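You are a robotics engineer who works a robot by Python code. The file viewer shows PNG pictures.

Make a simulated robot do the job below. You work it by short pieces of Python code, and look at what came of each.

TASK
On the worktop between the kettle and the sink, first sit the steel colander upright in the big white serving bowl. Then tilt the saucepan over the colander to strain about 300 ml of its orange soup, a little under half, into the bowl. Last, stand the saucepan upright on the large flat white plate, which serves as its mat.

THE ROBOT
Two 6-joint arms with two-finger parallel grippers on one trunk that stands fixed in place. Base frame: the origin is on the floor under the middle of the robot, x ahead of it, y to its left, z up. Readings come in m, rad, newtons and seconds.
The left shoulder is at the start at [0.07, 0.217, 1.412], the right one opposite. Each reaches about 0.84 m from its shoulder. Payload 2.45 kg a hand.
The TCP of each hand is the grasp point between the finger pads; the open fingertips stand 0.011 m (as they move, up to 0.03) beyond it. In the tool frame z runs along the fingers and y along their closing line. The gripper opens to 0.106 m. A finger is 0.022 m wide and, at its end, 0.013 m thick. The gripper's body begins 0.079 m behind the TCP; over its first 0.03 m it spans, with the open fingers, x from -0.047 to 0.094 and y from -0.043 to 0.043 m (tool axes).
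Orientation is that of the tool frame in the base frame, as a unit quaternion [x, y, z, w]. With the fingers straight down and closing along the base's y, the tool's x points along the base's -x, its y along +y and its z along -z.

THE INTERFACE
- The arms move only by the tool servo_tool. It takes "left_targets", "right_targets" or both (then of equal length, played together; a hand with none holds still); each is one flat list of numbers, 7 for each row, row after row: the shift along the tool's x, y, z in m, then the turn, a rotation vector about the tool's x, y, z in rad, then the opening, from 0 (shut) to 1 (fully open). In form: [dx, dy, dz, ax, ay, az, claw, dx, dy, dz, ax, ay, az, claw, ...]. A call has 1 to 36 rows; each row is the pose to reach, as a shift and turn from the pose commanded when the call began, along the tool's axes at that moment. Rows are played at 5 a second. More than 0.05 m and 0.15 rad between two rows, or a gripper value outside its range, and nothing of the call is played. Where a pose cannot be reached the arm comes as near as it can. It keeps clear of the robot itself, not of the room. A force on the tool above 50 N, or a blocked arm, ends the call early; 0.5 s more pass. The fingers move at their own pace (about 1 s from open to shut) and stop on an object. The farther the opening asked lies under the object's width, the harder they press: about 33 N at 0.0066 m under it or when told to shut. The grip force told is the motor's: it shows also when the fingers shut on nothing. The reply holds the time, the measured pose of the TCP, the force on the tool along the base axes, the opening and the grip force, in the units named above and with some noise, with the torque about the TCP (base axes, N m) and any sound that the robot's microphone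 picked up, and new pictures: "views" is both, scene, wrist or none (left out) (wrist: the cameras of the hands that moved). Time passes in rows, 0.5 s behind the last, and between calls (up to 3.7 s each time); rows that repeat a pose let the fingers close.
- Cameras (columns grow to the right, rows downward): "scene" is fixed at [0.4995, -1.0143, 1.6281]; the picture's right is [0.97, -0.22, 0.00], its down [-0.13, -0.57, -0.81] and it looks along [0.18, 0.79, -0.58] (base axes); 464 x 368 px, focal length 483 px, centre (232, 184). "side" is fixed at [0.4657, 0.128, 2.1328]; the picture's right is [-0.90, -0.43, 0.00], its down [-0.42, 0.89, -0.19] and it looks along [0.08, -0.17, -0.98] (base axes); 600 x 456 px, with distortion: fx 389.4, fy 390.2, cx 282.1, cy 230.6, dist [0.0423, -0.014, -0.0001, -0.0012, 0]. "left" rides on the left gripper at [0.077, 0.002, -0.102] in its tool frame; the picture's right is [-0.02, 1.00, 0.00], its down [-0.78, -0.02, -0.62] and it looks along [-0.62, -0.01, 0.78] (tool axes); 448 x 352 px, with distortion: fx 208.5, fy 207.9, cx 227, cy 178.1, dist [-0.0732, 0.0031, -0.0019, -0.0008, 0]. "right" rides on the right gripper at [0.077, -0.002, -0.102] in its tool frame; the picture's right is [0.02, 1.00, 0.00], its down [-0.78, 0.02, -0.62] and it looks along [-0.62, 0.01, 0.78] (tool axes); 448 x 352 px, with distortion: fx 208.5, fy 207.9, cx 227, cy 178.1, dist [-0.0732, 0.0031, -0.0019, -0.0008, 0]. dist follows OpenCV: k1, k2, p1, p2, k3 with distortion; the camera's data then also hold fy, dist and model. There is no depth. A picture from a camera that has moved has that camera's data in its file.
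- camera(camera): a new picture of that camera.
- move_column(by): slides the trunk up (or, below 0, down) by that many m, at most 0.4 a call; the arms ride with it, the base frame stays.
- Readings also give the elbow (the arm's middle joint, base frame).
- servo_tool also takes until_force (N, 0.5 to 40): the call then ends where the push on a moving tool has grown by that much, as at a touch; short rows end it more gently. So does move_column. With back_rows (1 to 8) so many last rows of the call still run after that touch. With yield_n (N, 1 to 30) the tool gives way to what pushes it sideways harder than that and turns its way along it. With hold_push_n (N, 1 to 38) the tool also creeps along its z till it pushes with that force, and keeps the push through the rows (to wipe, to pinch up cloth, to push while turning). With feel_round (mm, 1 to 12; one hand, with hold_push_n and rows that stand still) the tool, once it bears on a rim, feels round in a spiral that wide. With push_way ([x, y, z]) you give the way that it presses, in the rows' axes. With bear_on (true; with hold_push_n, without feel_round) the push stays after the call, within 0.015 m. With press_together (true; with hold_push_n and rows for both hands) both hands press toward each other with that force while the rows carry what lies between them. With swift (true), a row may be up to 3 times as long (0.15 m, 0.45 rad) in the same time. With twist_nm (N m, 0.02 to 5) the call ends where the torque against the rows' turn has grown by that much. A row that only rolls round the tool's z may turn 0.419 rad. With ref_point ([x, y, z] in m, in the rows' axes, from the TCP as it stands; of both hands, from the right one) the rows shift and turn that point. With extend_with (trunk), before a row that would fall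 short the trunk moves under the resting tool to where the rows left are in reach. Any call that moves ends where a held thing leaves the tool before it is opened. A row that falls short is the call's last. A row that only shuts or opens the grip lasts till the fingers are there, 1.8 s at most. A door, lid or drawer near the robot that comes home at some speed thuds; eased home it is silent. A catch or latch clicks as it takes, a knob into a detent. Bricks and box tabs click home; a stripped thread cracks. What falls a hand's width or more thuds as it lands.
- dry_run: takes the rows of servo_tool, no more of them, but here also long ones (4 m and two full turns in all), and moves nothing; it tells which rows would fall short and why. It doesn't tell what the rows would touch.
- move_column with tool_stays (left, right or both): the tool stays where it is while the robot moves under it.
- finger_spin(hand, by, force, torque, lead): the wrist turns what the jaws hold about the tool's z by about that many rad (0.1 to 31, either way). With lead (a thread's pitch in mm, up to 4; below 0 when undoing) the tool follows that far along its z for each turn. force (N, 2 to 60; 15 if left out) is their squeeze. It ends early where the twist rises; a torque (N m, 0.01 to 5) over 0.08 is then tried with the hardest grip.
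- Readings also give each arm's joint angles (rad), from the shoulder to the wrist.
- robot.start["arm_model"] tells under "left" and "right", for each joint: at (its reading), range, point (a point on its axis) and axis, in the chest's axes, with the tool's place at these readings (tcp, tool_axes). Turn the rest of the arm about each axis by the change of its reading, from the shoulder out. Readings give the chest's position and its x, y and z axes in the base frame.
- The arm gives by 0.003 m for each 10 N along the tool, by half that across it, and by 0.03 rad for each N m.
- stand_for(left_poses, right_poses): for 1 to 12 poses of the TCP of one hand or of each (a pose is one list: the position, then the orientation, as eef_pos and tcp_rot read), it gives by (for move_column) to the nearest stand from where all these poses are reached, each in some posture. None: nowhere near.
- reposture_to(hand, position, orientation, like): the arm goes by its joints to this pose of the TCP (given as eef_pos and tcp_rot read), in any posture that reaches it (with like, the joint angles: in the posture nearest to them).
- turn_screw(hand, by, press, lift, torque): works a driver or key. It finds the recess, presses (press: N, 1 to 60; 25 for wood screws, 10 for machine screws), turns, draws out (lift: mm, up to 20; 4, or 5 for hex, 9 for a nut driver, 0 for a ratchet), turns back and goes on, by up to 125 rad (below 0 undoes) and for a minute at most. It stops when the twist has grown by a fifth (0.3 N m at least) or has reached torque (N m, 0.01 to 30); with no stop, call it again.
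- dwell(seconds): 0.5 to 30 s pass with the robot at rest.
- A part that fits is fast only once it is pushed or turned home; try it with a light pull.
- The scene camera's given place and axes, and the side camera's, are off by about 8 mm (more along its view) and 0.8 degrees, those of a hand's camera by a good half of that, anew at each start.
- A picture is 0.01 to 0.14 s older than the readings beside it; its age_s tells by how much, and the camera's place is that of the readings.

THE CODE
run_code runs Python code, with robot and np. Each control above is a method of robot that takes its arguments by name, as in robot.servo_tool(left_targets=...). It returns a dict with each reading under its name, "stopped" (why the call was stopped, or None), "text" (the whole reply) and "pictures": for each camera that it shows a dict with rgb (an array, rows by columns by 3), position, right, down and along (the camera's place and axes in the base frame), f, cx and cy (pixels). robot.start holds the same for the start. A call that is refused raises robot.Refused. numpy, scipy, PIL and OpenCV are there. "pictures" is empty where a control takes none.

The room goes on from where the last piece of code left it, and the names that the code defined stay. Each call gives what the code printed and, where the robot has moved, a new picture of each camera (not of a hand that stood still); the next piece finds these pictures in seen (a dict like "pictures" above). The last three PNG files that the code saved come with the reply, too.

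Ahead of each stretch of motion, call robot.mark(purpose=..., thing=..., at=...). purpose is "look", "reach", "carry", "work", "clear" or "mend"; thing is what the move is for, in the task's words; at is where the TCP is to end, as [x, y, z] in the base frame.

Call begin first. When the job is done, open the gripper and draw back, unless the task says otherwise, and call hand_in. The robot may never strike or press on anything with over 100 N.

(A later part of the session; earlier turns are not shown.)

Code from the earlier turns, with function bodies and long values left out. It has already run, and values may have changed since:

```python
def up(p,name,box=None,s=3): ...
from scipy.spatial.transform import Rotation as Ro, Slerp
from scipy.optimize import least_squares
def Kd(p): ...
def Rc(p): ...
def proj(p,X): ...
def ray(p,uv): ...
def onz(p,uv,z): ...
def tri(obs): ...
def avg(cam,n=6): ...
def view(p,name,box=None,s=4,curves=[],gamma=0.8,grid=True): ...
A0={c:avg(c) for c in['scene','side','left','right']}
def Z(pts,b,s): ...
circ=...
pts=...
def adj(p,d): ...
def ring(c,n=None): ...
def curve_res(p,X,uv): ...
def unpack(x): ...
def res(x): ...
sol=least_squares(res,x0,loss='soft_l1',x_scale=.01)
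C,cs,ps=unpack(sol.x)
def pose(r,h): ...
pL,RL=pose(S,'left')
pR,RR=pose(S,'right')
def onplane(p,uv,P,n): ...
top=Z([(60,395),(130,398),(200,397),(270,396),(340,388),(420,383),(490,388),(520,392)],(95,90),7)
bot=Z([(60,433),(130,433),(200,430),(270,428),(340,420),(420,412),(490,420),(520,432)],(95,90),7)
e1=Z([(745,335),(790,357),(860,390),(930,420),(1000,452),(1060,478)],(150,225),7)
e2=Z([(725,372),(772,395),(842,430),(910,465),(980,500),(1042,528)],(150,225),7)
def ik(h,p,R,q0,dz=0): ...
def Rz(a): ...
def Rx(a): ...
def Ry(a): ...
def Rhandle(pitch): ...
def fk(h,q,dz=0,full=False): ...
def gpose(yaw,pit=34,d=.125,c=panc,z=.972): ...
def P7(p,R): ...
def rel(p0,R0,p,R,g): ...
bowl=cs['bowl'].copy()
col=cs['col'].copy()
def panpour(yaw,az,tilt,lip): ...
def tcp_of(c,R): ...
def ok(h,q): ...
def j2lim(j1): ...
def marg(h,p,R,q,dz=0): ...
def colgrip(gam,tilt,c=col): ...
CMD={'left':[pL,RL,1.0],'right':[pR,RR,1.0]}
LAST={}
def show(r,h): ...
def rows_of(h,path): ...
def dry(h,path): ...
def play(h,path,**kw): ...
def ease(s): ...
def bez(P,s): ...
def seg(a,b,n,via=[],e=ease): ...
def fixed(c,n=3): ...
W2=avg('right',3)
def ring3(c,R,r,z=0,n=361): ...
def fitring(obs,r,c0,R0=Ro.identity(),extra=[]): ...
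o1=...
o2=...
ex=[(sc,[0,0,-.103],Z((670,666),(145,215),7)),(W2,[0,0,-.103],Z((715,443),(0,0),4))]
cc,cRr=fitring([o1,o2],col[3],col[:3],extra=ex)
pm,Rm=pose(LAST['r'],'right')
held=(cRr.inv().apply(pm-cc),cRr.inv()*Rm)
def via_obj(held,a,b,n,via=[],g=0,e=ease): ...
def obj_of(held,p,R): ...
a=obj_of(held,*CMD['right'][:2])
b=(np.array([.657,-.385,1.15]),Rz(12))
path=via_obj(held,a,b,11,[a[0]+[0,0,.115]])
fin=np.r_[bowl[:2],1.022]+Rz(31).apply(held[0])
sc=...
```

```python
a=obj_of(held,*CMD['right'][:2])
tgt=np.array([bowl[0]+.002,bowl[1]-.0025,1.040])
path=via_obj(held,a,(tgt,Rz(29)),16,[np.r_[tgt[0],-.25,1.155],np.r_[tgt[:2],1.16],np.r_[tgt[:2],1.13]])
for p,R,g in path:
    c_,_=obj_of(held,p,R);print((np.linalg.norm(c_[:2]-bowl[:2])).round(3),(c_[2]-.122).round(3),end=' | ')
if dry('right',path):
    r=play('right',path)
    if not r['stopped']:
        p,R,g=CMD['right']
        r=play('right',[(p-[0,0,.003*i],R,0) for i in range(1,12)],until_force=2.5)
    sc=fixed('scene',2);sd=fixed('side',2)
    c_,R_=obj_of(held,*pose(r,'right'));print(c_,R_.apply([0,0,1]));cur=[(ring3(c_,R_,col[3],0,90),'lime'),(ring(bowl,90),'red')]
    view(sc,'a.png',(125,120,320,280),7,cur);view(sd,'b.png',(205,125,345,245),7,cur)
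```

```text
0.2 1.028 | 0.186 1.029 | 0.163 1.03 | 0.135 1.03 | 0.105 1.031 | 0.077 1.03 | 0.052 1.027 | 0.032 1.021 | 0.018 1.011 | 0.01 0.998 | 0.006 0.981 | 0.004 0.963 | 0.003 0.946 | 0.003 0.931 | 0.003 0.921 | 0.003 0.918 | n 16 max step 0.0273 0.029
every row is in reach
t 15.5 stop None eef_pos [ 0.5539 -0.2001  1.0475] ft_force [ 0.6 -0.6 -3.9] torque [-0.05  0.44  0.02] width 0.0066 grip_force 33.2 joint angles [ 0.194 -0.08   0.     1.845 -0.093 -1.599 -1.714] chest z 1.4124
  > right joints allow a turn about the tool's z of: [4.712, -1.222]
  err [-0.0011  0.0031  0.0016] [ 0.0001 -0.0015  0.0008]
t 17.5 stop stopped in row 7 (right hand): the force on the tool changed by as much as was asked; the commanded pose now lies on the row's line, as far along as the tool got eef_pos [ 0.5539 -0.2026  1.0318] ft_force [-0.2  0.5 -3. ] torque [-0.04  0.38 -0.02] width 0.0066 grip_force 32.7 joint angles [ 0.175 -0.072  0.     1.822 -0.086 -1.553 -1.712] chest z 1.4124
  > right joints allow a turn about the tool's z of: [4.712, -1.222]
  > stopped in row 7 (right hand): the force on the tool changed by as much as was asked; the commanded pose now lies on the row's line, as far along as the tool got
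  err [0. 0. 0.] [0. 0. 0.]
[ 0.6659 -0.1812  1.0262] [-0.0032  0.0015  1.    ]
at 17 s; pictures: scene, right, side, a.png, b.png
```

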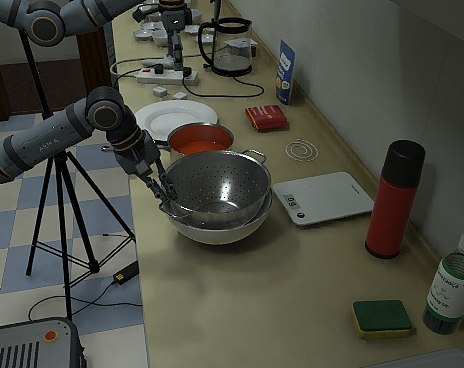

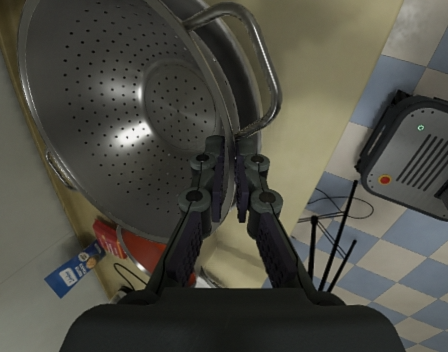

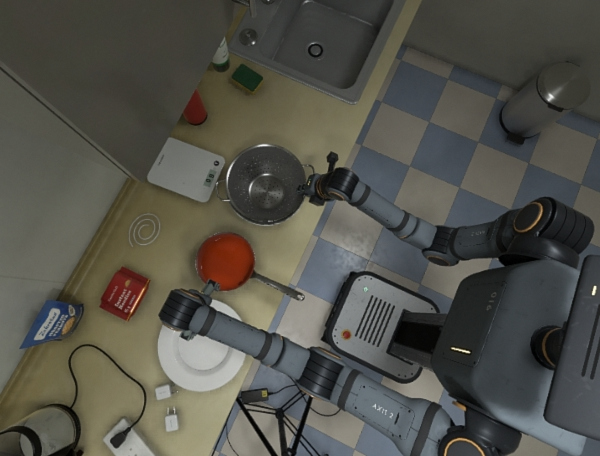

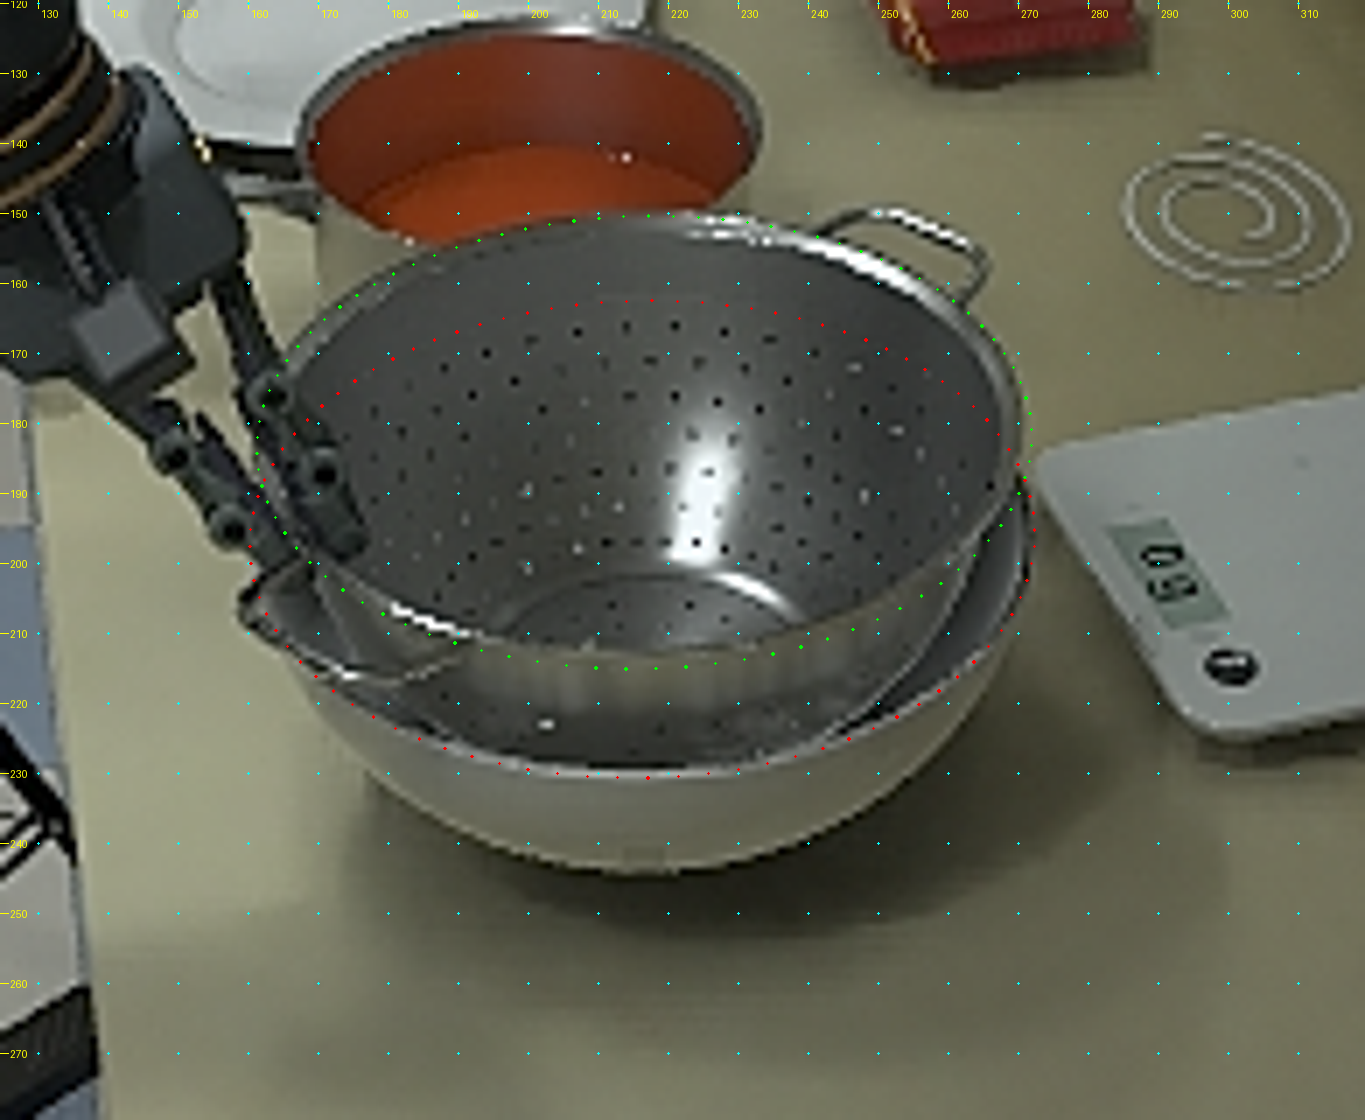

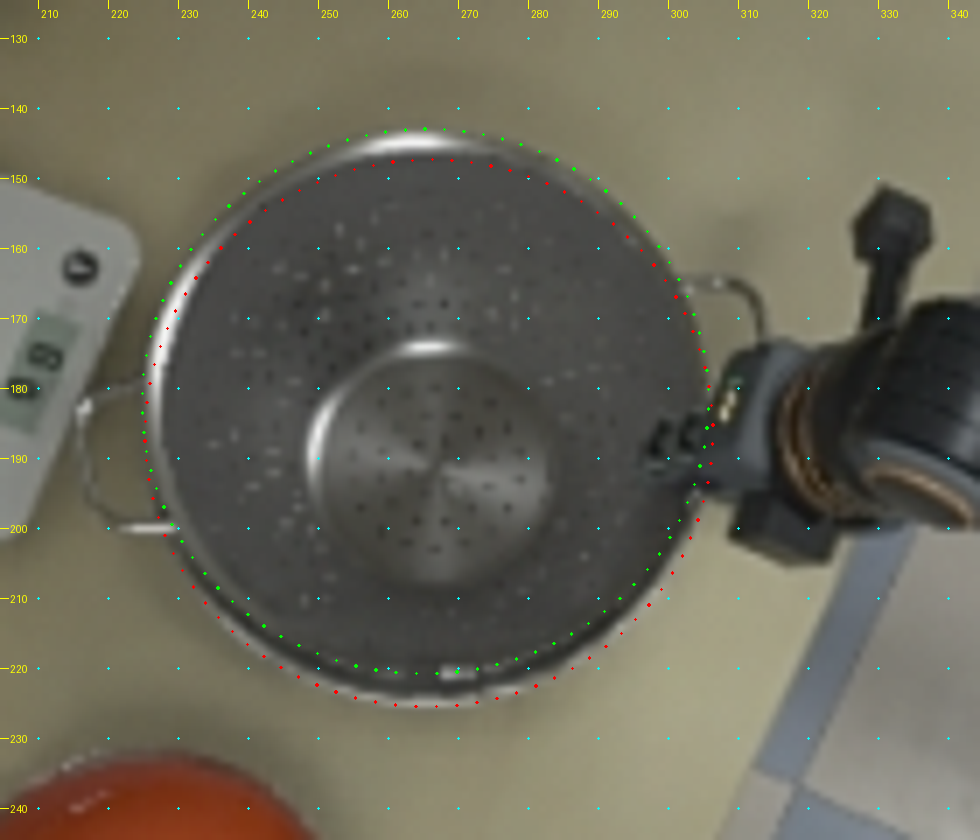

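```python
p,R,g=CMD['right']
p1=p-[0,0,.0015]
park=np.array([.49,-.41,1.14]);parkR=colgrip(160,32)[1]
path=[(p1,R,0),(p1,R,.28),(p1,R,.28)]+seg((p1,R,.28),(park,parkR,.28),14,via=[p1-R.apply([0,0,.07]),p1-R.apply([0,0,.14])])
path=[(a,b,c if i<8 else .28+.72*(i-7)/9) for i,(a,b,c) in enumerate(path)]
if dry('right',path):
    robot.mark(purpose='clear',thing='steel colander',at=park.tolist())
    r=play('right',path)
    sc=fixed('scene',3);sd=fixed('side',3);W4=avg('right',3)
    cur=[(ring([.666,-.18,1.025,col[3]],90),'lime'),(ring(bowl,90),'red'),(ring(cs['pan'],60),'lime')]
    view(sc,'a.png',(125,120,320,280),7,cur);view(sd,'b.png',(205,125,345,245),7,cur);view(W4,'c.png',None,3,cur)
```

```text
n 17 max step 0.0362 0.052
every row is in reach
t 21.8 stop None eef_pos [ 0.4924 -0.4092  1.1402] ft_force [-1.4 -0.7 -0.3] torque [0.01 0.01 0.03] width 0.1055 grip_force 0.1 joint angles [-0.194  1.414  0.     2.122  0.866 -1.157 -0.557] chest z 1.4118
  > right joints allow a turn about the tool's z of: [3.491, -2.618]
  err [0.0024 0.0008 0.0002] [ 0.0004  0.0026 -0.0014]
at 22 s; pictures: scene, right, side, a.png, b.png, c.png
```

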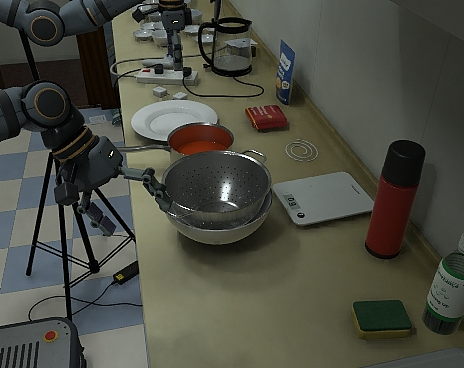

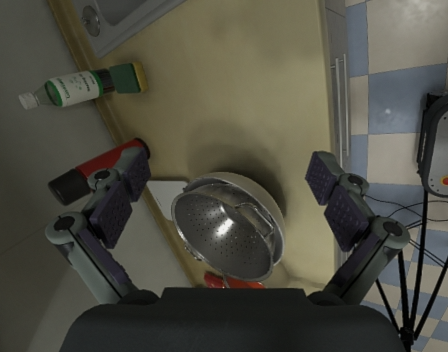

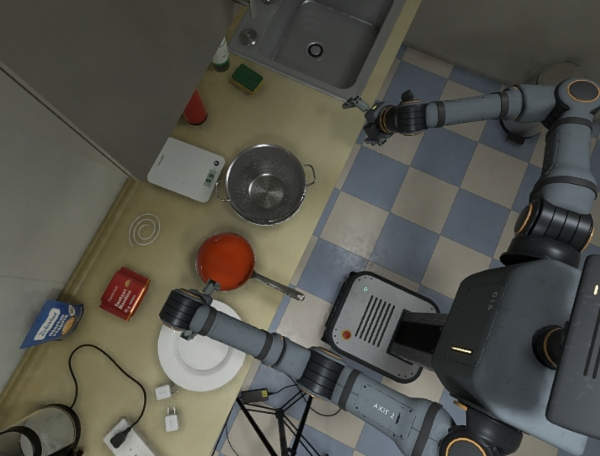

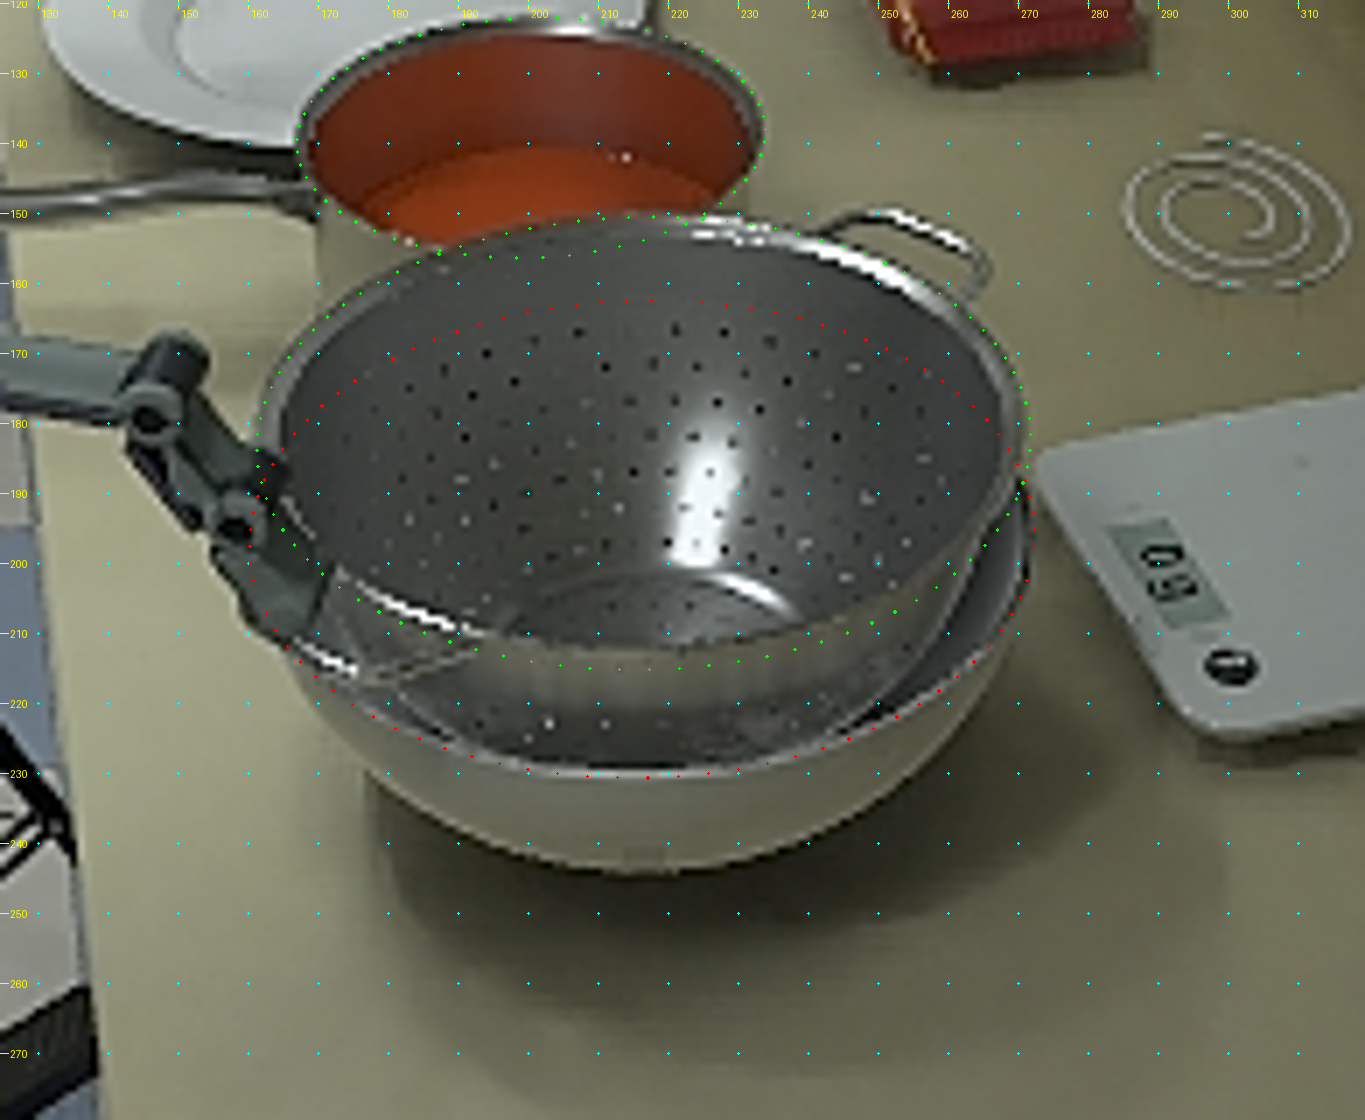

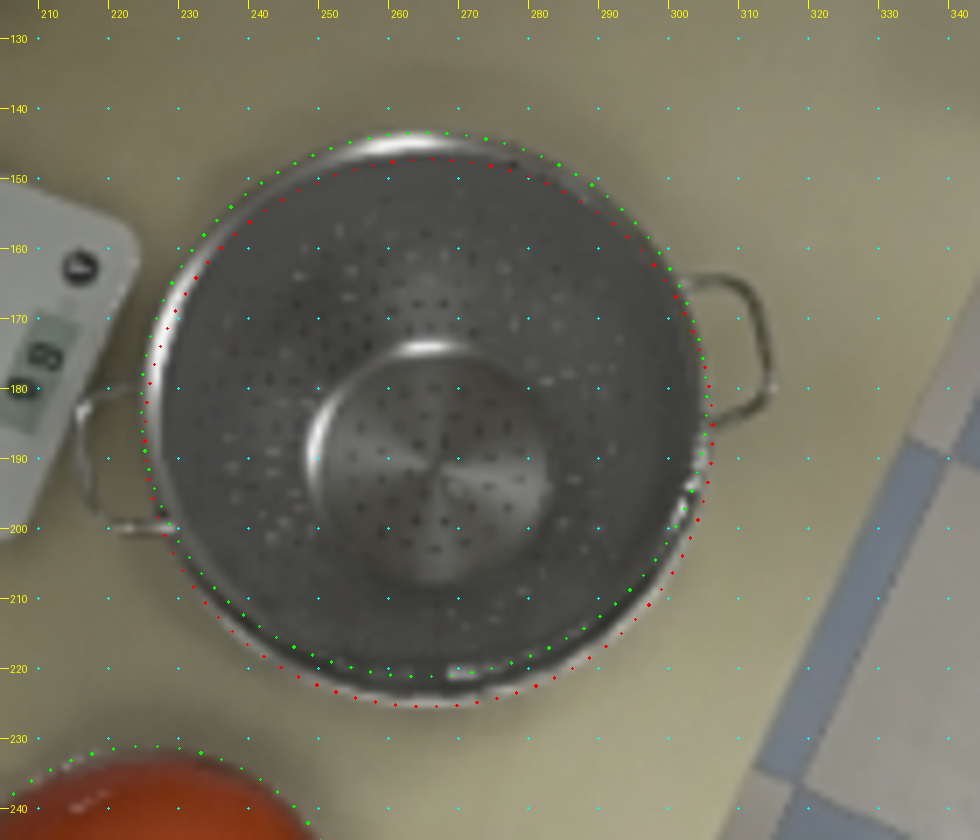

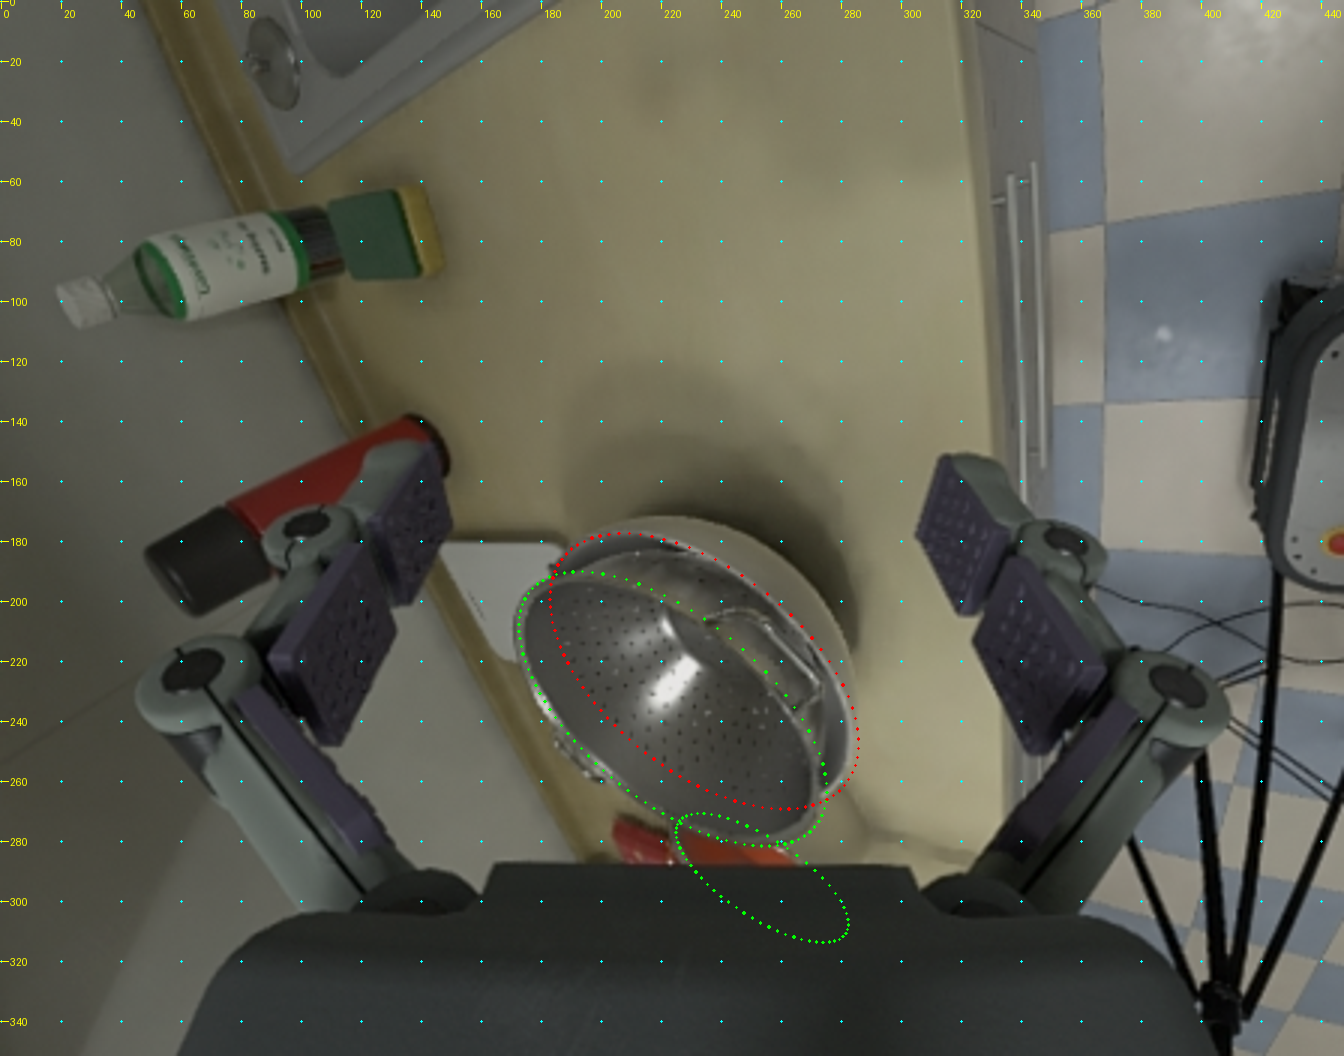

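```python
def f(x):
    z,w,dx=x
    return np.r_[(proj(C['scene'],pR+RR.apply([dx,-w,z]))-Z((1033,590),(0,220),7))[0],(proj(C['side'],pR+RR.apply([dx,w,z]))-Z((282,272),(380,0),12))[0],(proj(C['scene'],pL+RL.apply([dx,-w,z]))-Z((858,292),(120,0),12))[0]]
s=least_squares(f,[-.09,.012,-.047]);print(s.x,s.fun)
def trap(s,a=.25):
    s=np.asarray(s,float);v=1/(1-a)
    up_=lambda s:v*(s/2-a/(2*np.pi)*np.sin(np.pi*s/a))
    return np.where(s<a,up_(s),np.where(s>1-a,1-up_(1-s),v*(s-a/2)))
PIT=35
p_in=np.array([.552,.100,.979]);R_in=Rz(-26)*Rhandle(PIT)
p_pre=p_in+[-.008,.008,.055]
q0=np.array(LAST['r']['left_joint angles'])
qp,m=marg('left',p_pre,R_in,[0,-.1,0,1.7,.4,-.7,2.5]);print(qp,m,marg('left',p_in,R_in,qp))
n=26;path=[]
ss=trap(np.arange(1,n+1)/n)
R0f=Ro.from_matrix(fk('left',q0)[1])
for s in ss:
    a,B=fk('left',q0+(qp-q0)*s)
    pp=bez([CMD['left'][0],[.57,.2,1.14],p_pre+[-.01,.03,.07],p_pre],s)
    Rr=Ro.from_matrix(B)*Ro.from_rotvec((R0f.inv()*CMD['left'][1]).as_rotvec()*(1-s))
    path.append((pp,Rr,1.0))
q=q0
for p,R,g in path:
    q,m=marg('left',p,R,q);print(p,q.round(2),round(m,3))
dry('left',path)
```

```text
[-0.0874  0.0055 -0.0445] [ 0.0512  0.9353  1.3295 -1.8153  0.8535  0.1713]
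[-0.1359 -0.1366  0.      1.9382  0.363  -0.9657  2.5325] 0.023435188639305216 (array([-0.1193, -0.136 ,  0.    ,  1.7501,  0.4145, -0.8058,  2.4514]), np.float64(0.0239861210807992))
[0.6415 0.2152 1.152 ] [ 0.96  0.    0.    1.03 -0.   -1.99  0.  ] 0.014
[0.6401 0.2148 1.1517] [ 0.95  0.    0.    1.05  0.   -2.    0.02] 0.011
[0.6365 0.214  1.1511] [ 0.92  0.    0.    1.1   0.01 -2.    0.06] 0.004
[0.6306 0.2124 1.1499] [ 0.88  0.01  0.    1.18  0.03 -2.01  0.13] -0.005
[0.6226 0.2098 1.148 ] [ 0.82  0.01  0.    1.27  0.05 -2.02  0.23] -0.011
[0.6135 0.2062 1.1455] [ 0.76  0.01  0.    1.38  0.08 -2.02  0.36] -0.009
[0.6044 0.2018 1.1423] [ 0.69  0.02  0.    1.47  0.12 -2.01  0.5 ] 0.001
[0.5958 0.1969 1.1388] [ 0.63  0.02  0.    1.56  0.15 -1.99  0.64] 0.02
[0.5878 0.1916 1.1349] [ 0.57  0.03  0.    1.64  0.18 -1.96  0.78] 0.047
[0.5805 0.1859 1.1305] [ 0.51  0.03  0.    1.71  0.21 -1.93  0.92] 0.081
[0.5738 0.1798 1.1257] [ 0.45  0.03  0.    1.77  0.24 -1.88  1.06] 0.123
[0.5677 0.1736 1.1204] [ 0.39  0.03  0.    1.83  0.26 -1.83  1.21] 0.172
[0.5622 0.1672 1.1147] [ 0.33  0.03  0.    1.87  0.28 -1.78  1.35] 0.201
[0.5574 0.1606 1.1086] [ 0.28  0.02  0.    1.91  0.3  -1.72  1.48] 0.182
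[0.5532 0.154  1.102 ] [ 0.22  0.01  0.    1.95  0.31 -1.65  1.62] 0.173
[0.5497 0.1474 1.0949] [ 0.16  0.    0.    1.97  0.32 -1.58  1.75] 0.161
[0.5469 0.1409 1.0873] [ 0.11 -0.01  0.    1.99  0.32 -1.5   1.87] 0.145
[0.5447 0.1345 1.0792] [ 0.06 -0.03  0.    2.    0.32 -1.41  1.99] 0.127
[0.5433 0.1283 1.0707] [ 0.01 -0.05  0.    2.01  0.33 -1.33  2.11] 0.106
[0.5425 0.1224 1.0616] [-0.04 -0.08  0.    2.    0.33 -1.23  2.23] 0.084
[0.5424 0.1171 1.0527] [-0.08 -0.1   0.    1.99  0.34 -1.14  2.33] 0.063
[0.5428 0.113  1.0448] [-0.1  -0.11  0.    1.97  0.35 -1.07  2.42] 0.045
[0.5434 0.1102 1.039 ] [-0.12 -0.13  0.    1.95  0.35 -1.01  2.48] 0.033
[0.5438 0.1087 1.0356] [-0.13 -0.13  0.    1.94  0.36 -0.98  2.52] 0.026
[0.544  0.1081 1.0342] [-0.14 -0.14  0.    1.94  0.36 -0.97  2.53] 0.024
[0.544 0.108 1.034] [-0.14 -0.14  0.    1.94  0.36 -0.97  2.53] 0.023
n 26 max step 0.0108 0.157
every row is in reach
at 22 s; pictures: scene, side
```

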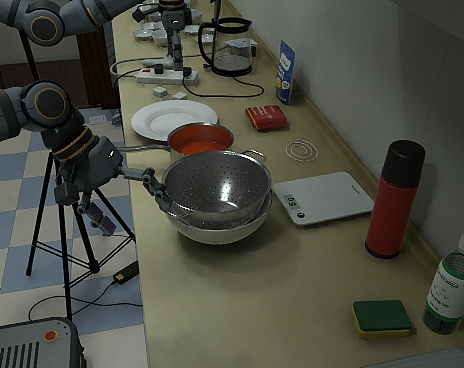

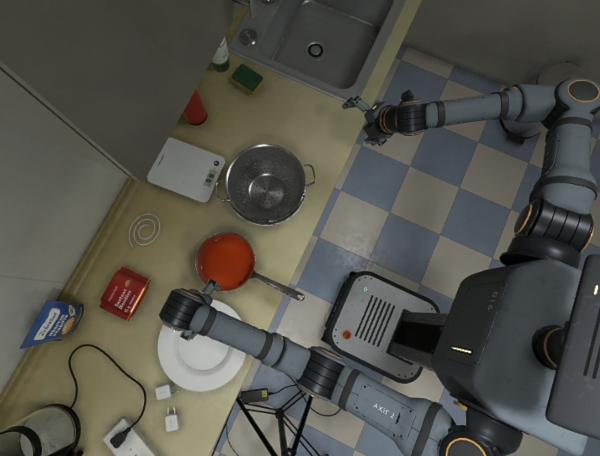

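```python
n=28;path=[]
for s in trap(np.arange(1,n+1)/n):
    a,B=fk('left',q0+(qp-q0)*s)
    pp=bez([CMD['left'][0],[.575,.2,1.122],p_pre+[-.01,.03,.07],p_pre],s)
    Rr=Ro.from_matrix(B)*Ro.from_rotvec((R0f.inv()*CMD['left'][1]).as_rotvec()*(1-s))
    path.append((pp,Rr,1.0))
if dry('left',path):
    robot.mark(purpose='reach',thing='saucepan',at=[.556,.129,.973])
    r=play('left',path)
    sc=fixed('scene',3);sd=fixed('side',3);L1=avg('left',4)
    pm,Rm=pose(r,'left')
    hl=np.array([[.4232,.078,.9828],[.4476,.078,.9787],[.4725,.078,.976],[.4977,.078,.9731],[.5234,.078,.973],[.5529,.078,.9717],[.5785,.078,.9653]])
    gpnts=lambda pm,Rm,w=.053,t=.011:pm+Rm.apply([[0,0,0],[.011,w,t],[-.011,w,t],[.011,-w,t],[-.011,-w,t],[-.047,0,-.088],[-.047,0,-.13]])
    cur=[(ring(cs['pan'],120),'lime'),(hl,'lime'),(gpnts(pm,Rm),'red')]
    view(sc,'a.png',(80,50,250,190),8,cur);view(sd,'b.png',(185,215,345,355),8,cur);view(L1,'c.png',None,3,cur)
```

```text
n 28 max step 0.0099 0.145
every row is in reach
t 28.5 stop None eef_pos [0.5413 0.108  1.0345] ft_force [-0.7 -0.1  0. ] torque [-0.04 -0.02 -0.01] width 0.1062 grip_force 0.0 joint angles [-0.138 -0.138  0.     1.937  0.367 -0.958  2.527] chest z 1.4114
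  > left joints allow a turn about the tool's z of: [5.411, -0.349]
  err [-0.0027 -0.      0.0005] [ 0.0017 -0.0054 -0.0018]
at 29 s; pictures: scene, left, side, a.png, b.png, c.png
```

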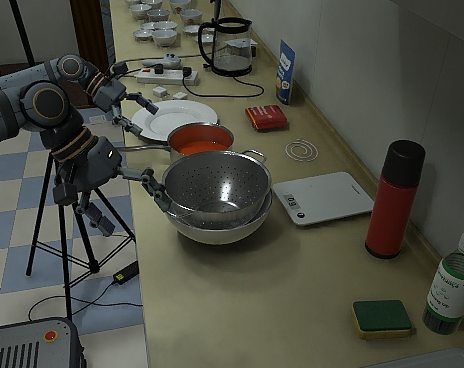

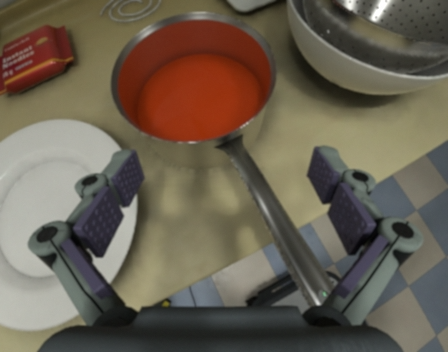

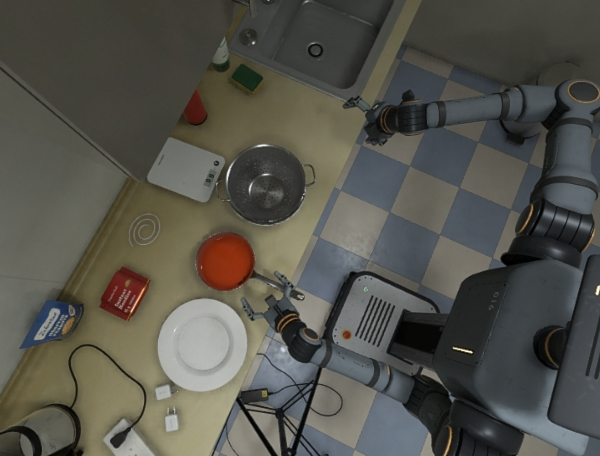

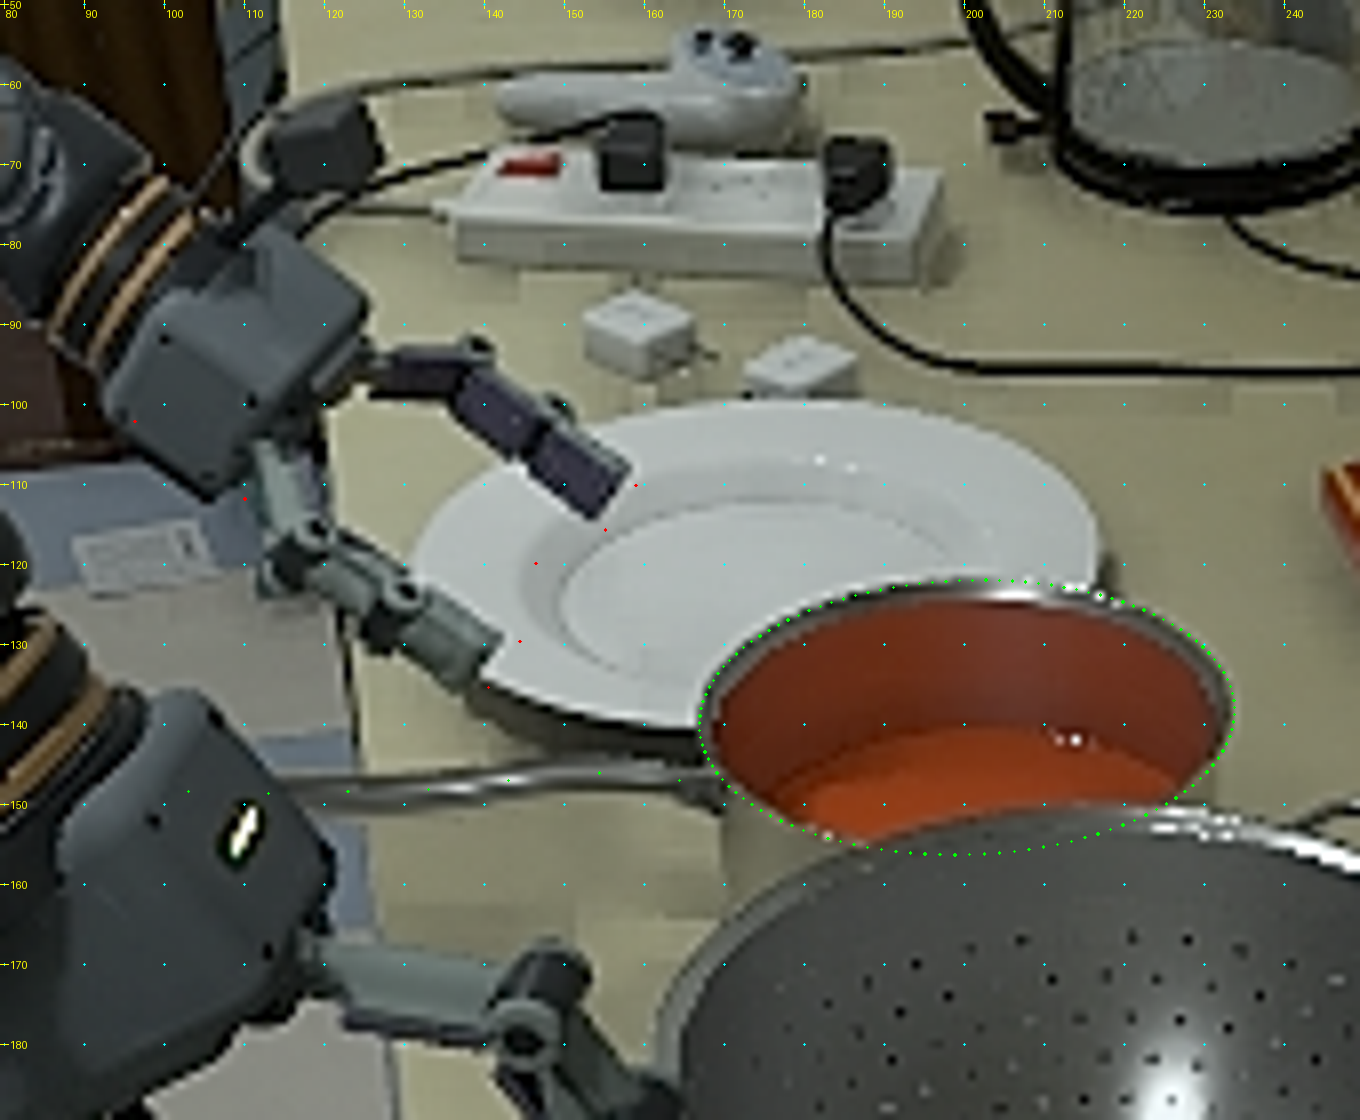

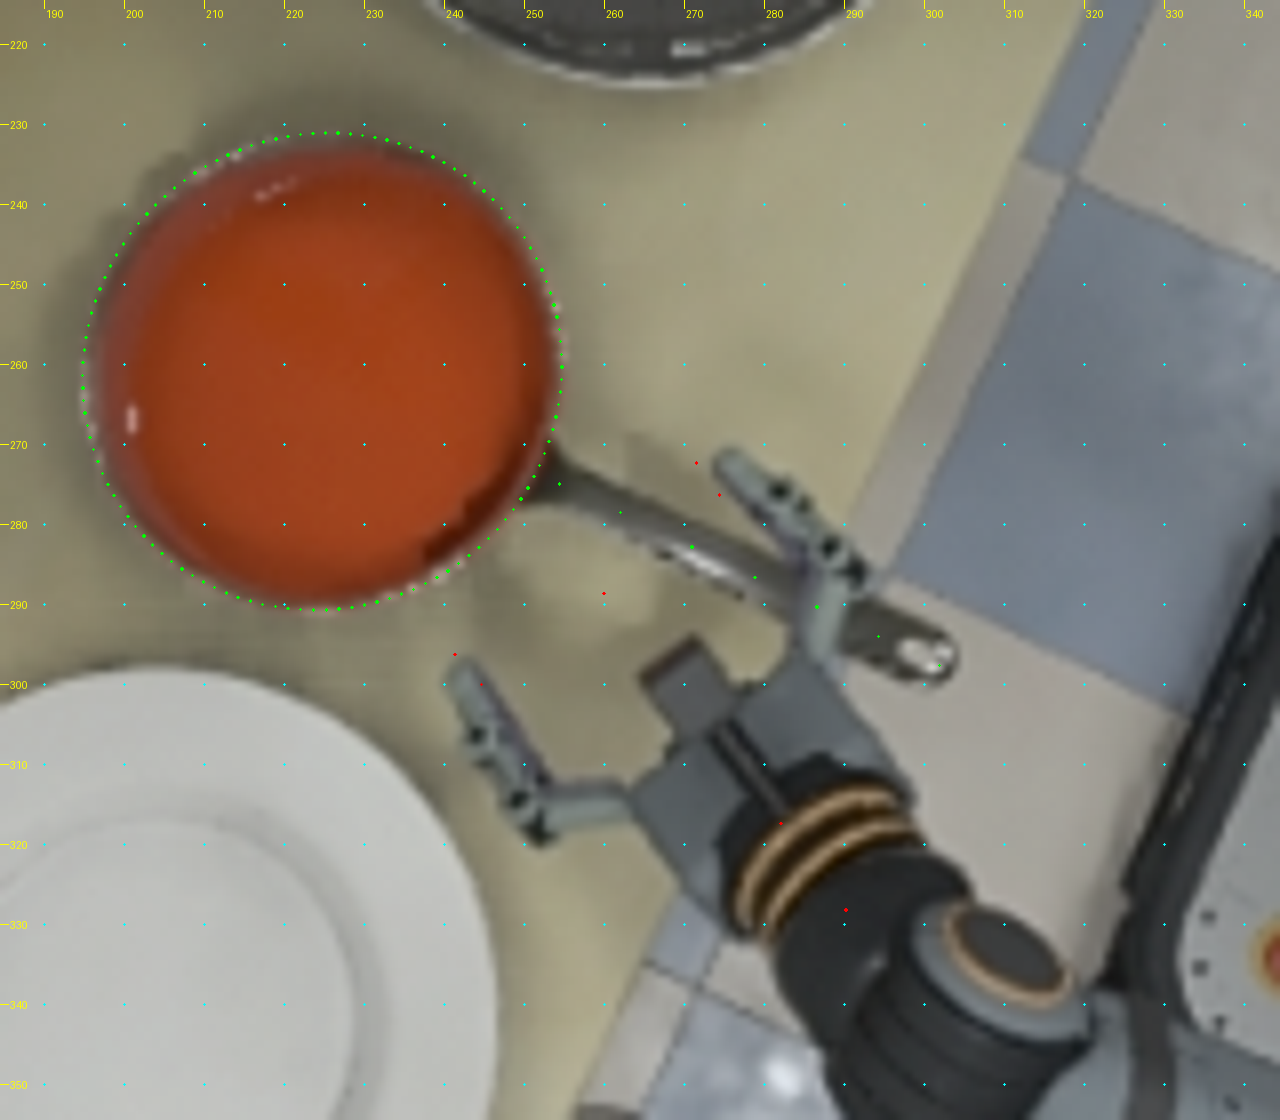

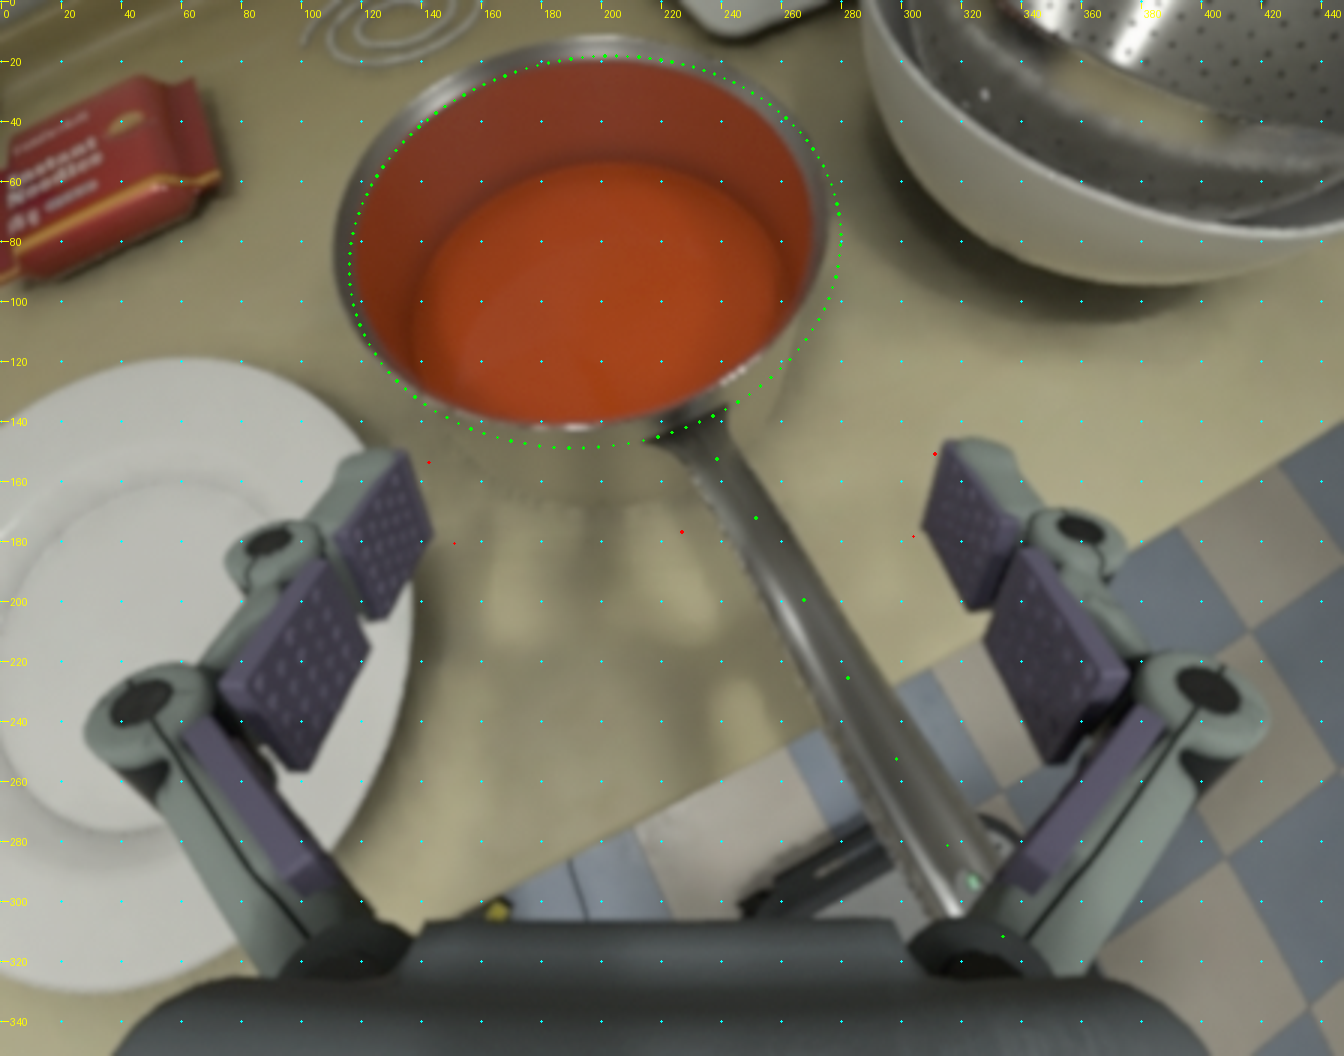

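```python
view(L1,'a.png',(100,0,300,185),7)
A0['left1']=L1;pm1,Rm1=pose(LAST['r'],'left')
print(Rm1.inv().apply(L1['position']-pm1))
z3=lambda p:Z(p,(0,0),3)
circ2={k:[o for o in v if o[0]!='right'] for k,v in circ.items() if k in('bowl','pan','soup','plate','well')}
circ2['pan'].append(('left1',z3([(334,250),(350,180),(400,112),(480,58),(600,34),(700,50),(780,105),(820,170),(828,230),(805,305),(750,372),(680,412),(580,432),(490,422),(410,385),(355,322)])))
circ2['soup']=[('left1',z3([(412,330),(430,255),(480,200),(545,170),(615,161),(690,175),(750,215),(783,275)])),circ['soup'][1],('left',Z([(540,560),(570,700),(650,810),(750,880),(880,918),(1000,903),(1100,850)],(0,0),6))]
circ2['plate'].append(('left1',z3([(0,415),(80,372),(180,357),(280,378),(350,432),(413,620),(395,745),(345,850),(220,955),(90,992),(0,978)])))
circ2['well'].append(('left1',z3([(30,590),(90,515),(180,483),(260,505),(120,832),(40,805),(0,740)])))
circ2['bowl'].append(('left1',z3([(875,0),(922,68),(1020,147),(1150,210),(1280,235)])))
circ2['inner']=[('left1',z3([(355,255),(400,140),(500,75),(605,57),(720,85),(795,165),(812,235)])),('left',Z([(422,590),(440,480),(520,375),(450,740),(540,860),(650,945),(880,1005),(1000,985),(1090,925)],(0,0),6))]
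tips=[('scene',pm1+Rm1.apply([.011,-.055,.011]),Z((627,476),(80,50),8)),('scene',pm1+Rm1.apply([-.011,-.055,.011]),Z((595,521),(80,50),8)),
('side',pm1+Rm1.apply([.011,-.059,.011]),Z((455,660),(185,215),8)),('side',pm1+Rm1.apply([.011,.059,.011]),Z((718,452),(185,215),8))]
def adjtool(p,Rt,d): return adj(p,np.r_[Rt.apply(d[:3]),Rt.apply(d[3:])])
def unpack2(x):
    Cc={'scene':adj(A0['scene'],x[:6]),'side':adj(A0['side'],x[6:12]),'left':adj(adjtool(A0['left'],RL,x[12:18]),x[18:24]),'left1':adjtool(L1,Rm1,x[12:18])};o=24
    cs={k:x[o+4*i:o+4*i+4] for i,k in enumerate(circ2)};o+=4*len(circ2)
    return Cc,cs,{k:x[o+3*i:o+3*i+3] for i,k in enumerate(pts)}
def res2(x):
    Cc,c2,p2=unpack2(x);r=[]
    for i,k in enumerate((1,1,.55,.2)): r+=list(x[6*i:6*i+3]/(.006*k))+list(x[6*i+3:6*i+6]/(.009*k))
    for k,o in circ2.items():
        for c,uv in o: r+=list(curve_res(Cc[c],ring(c2[k]),uv)/(.6 if k not in('soup','inner') else 1.2))
    for k in('soup','inner'): r+=list((c2[k][:2]-c2['pan'][:2])/.0002)
    for k,o in pts.items():
        for c,uv in o: r+=list((proj(Cc[c],p2[k])-uv)[0]/.8)
    for c,X,uv in tips: r+=list((proj(Cc[c],X)-uv)[0]/.6)
    return np.array(r)
cs['inner']=cs['pan']-[0,0,.004,.006]
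x0=np.r_[sol.x[:12],np.zeros(12),np.concatenate([cs[k] for k in circ2]),np.concatenate([ps[k] for k in pts])]
sol2=least_squares(res2,x0,loss='soft_l1',x_scale=.01)
C2,cs2,ps2=unpack2(sol2.x);MOUNT=sol2.x[12:18]
print(sol2.x[:24].reshape(4,6),np.sqrt(np.mean(sol2.fun**2)))
for k in cs2:print(k,cs2[k])
for k in ps2:print(k,ps2[k])
he=(onz(C2['side'],e1,.975)+onz(C2['side'],e2,.975))/2;print(he)
hy=he[:,1].mean()
print(onplane(C2['scene'],(top+bot)/2,np.array([0,hy,0]),np.array([0,1.,0])))
l_=z3([(690,475),(740,565),(800,675),(860,780),(920,885)]);r_=z3([(742,452),(800,538),(868,642),(935,742),(1000,845)])
mid=onplane(C2['left1'],(l_+r_)/2,np.array([0,hy,0]),np.array([0,1.,0]));print(mid)
print([np.round(onz(C2['left1'],l_[i:i+1],mid[i,2])[0,1]-onz(C2['left1'],r_[i:i+1],mid[i,2])[0,1],4) for i in range(5)])
view(C2['left1'],'b.png',(100,0,300,185),7,[(ring(cs2[k],120),'lime') for k in('pan','soup','inner')]+[(ring(np.r_[cs2['pan'][:2],.892,.08],120),'red')])
```

```text
[ 0.0786  0.0017 -0.1003]
[[ 0.0044 -0.0042  0.0072 -0.0058 -0.0041 -0.0056]
 [ 0.0021 -0.0024 -0.0011  0.0019 -0.0007  0.0013]
 [-0.0046  0.0003  0.005   0.001  -0.0057 -0.0024]
 [-0.001   0.     -0.0007 -0.0005  0.0013 -0.0006]] 1.0707632962744382
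bowl [ 0.6698 -0.1788  0.987   0.124 ]
pan [0.6802 0.0792 0.9776 0.0884]
soup [0.6802 0.0793 0.9221 0.0833]
plate [0.6392 0.3276 0.9119 0.134 ]
well [0.639  0.3272 0.8929 0.077 ]
inner [0.6802 0.0793 0.9719 0.0837]
btn [ 0.8663 -0.1997  0.9063]
colbot [ 0.6593 -0.4628  0.9065]
hend [0.4219 0.0779 0.9823]
plug [0.6796 0.4973 0.9052]
spir [0.9762 0.0969 0.8881]
[[0.5818 0.0798 0.975 ]
 [0.5601 0.0799 0.975 ]
 [0.5273 0.08   0.975 ]
 [0.4952 0.0797 0.975 ]
 [0.4628 0.0796 0.975 ]
 [0.435  0.0786 0.975 ]]
[[0.4275 0.0796 0.98  ]
 [0.452  0.0796 0.9759]
 [0.477  0.0796 0.9734]
 [0.5022 0.0796 0.9706]
 [0.5279 0.0796 0.9705]
 [0.5575 0.0796 0.9693]
 [0.5832 0.0796 0.963 ]
 [0.5942 0.0796 0.9579]]
[[0.5757 0.0796 0.9628]
 [0.541  0.0796 0.9681]
 [0.5047 0.0796 0.9725]
 [0.474  0.0796 0.9787]
 [0.446  0.0796 0.9831]]
[np.float64(0.0187), np.float64(0.0201), np.float64(0.0216), np.float64(0.0225), np.float64(0.0226)]
at 29 s; pictures: a.png, b.png
```

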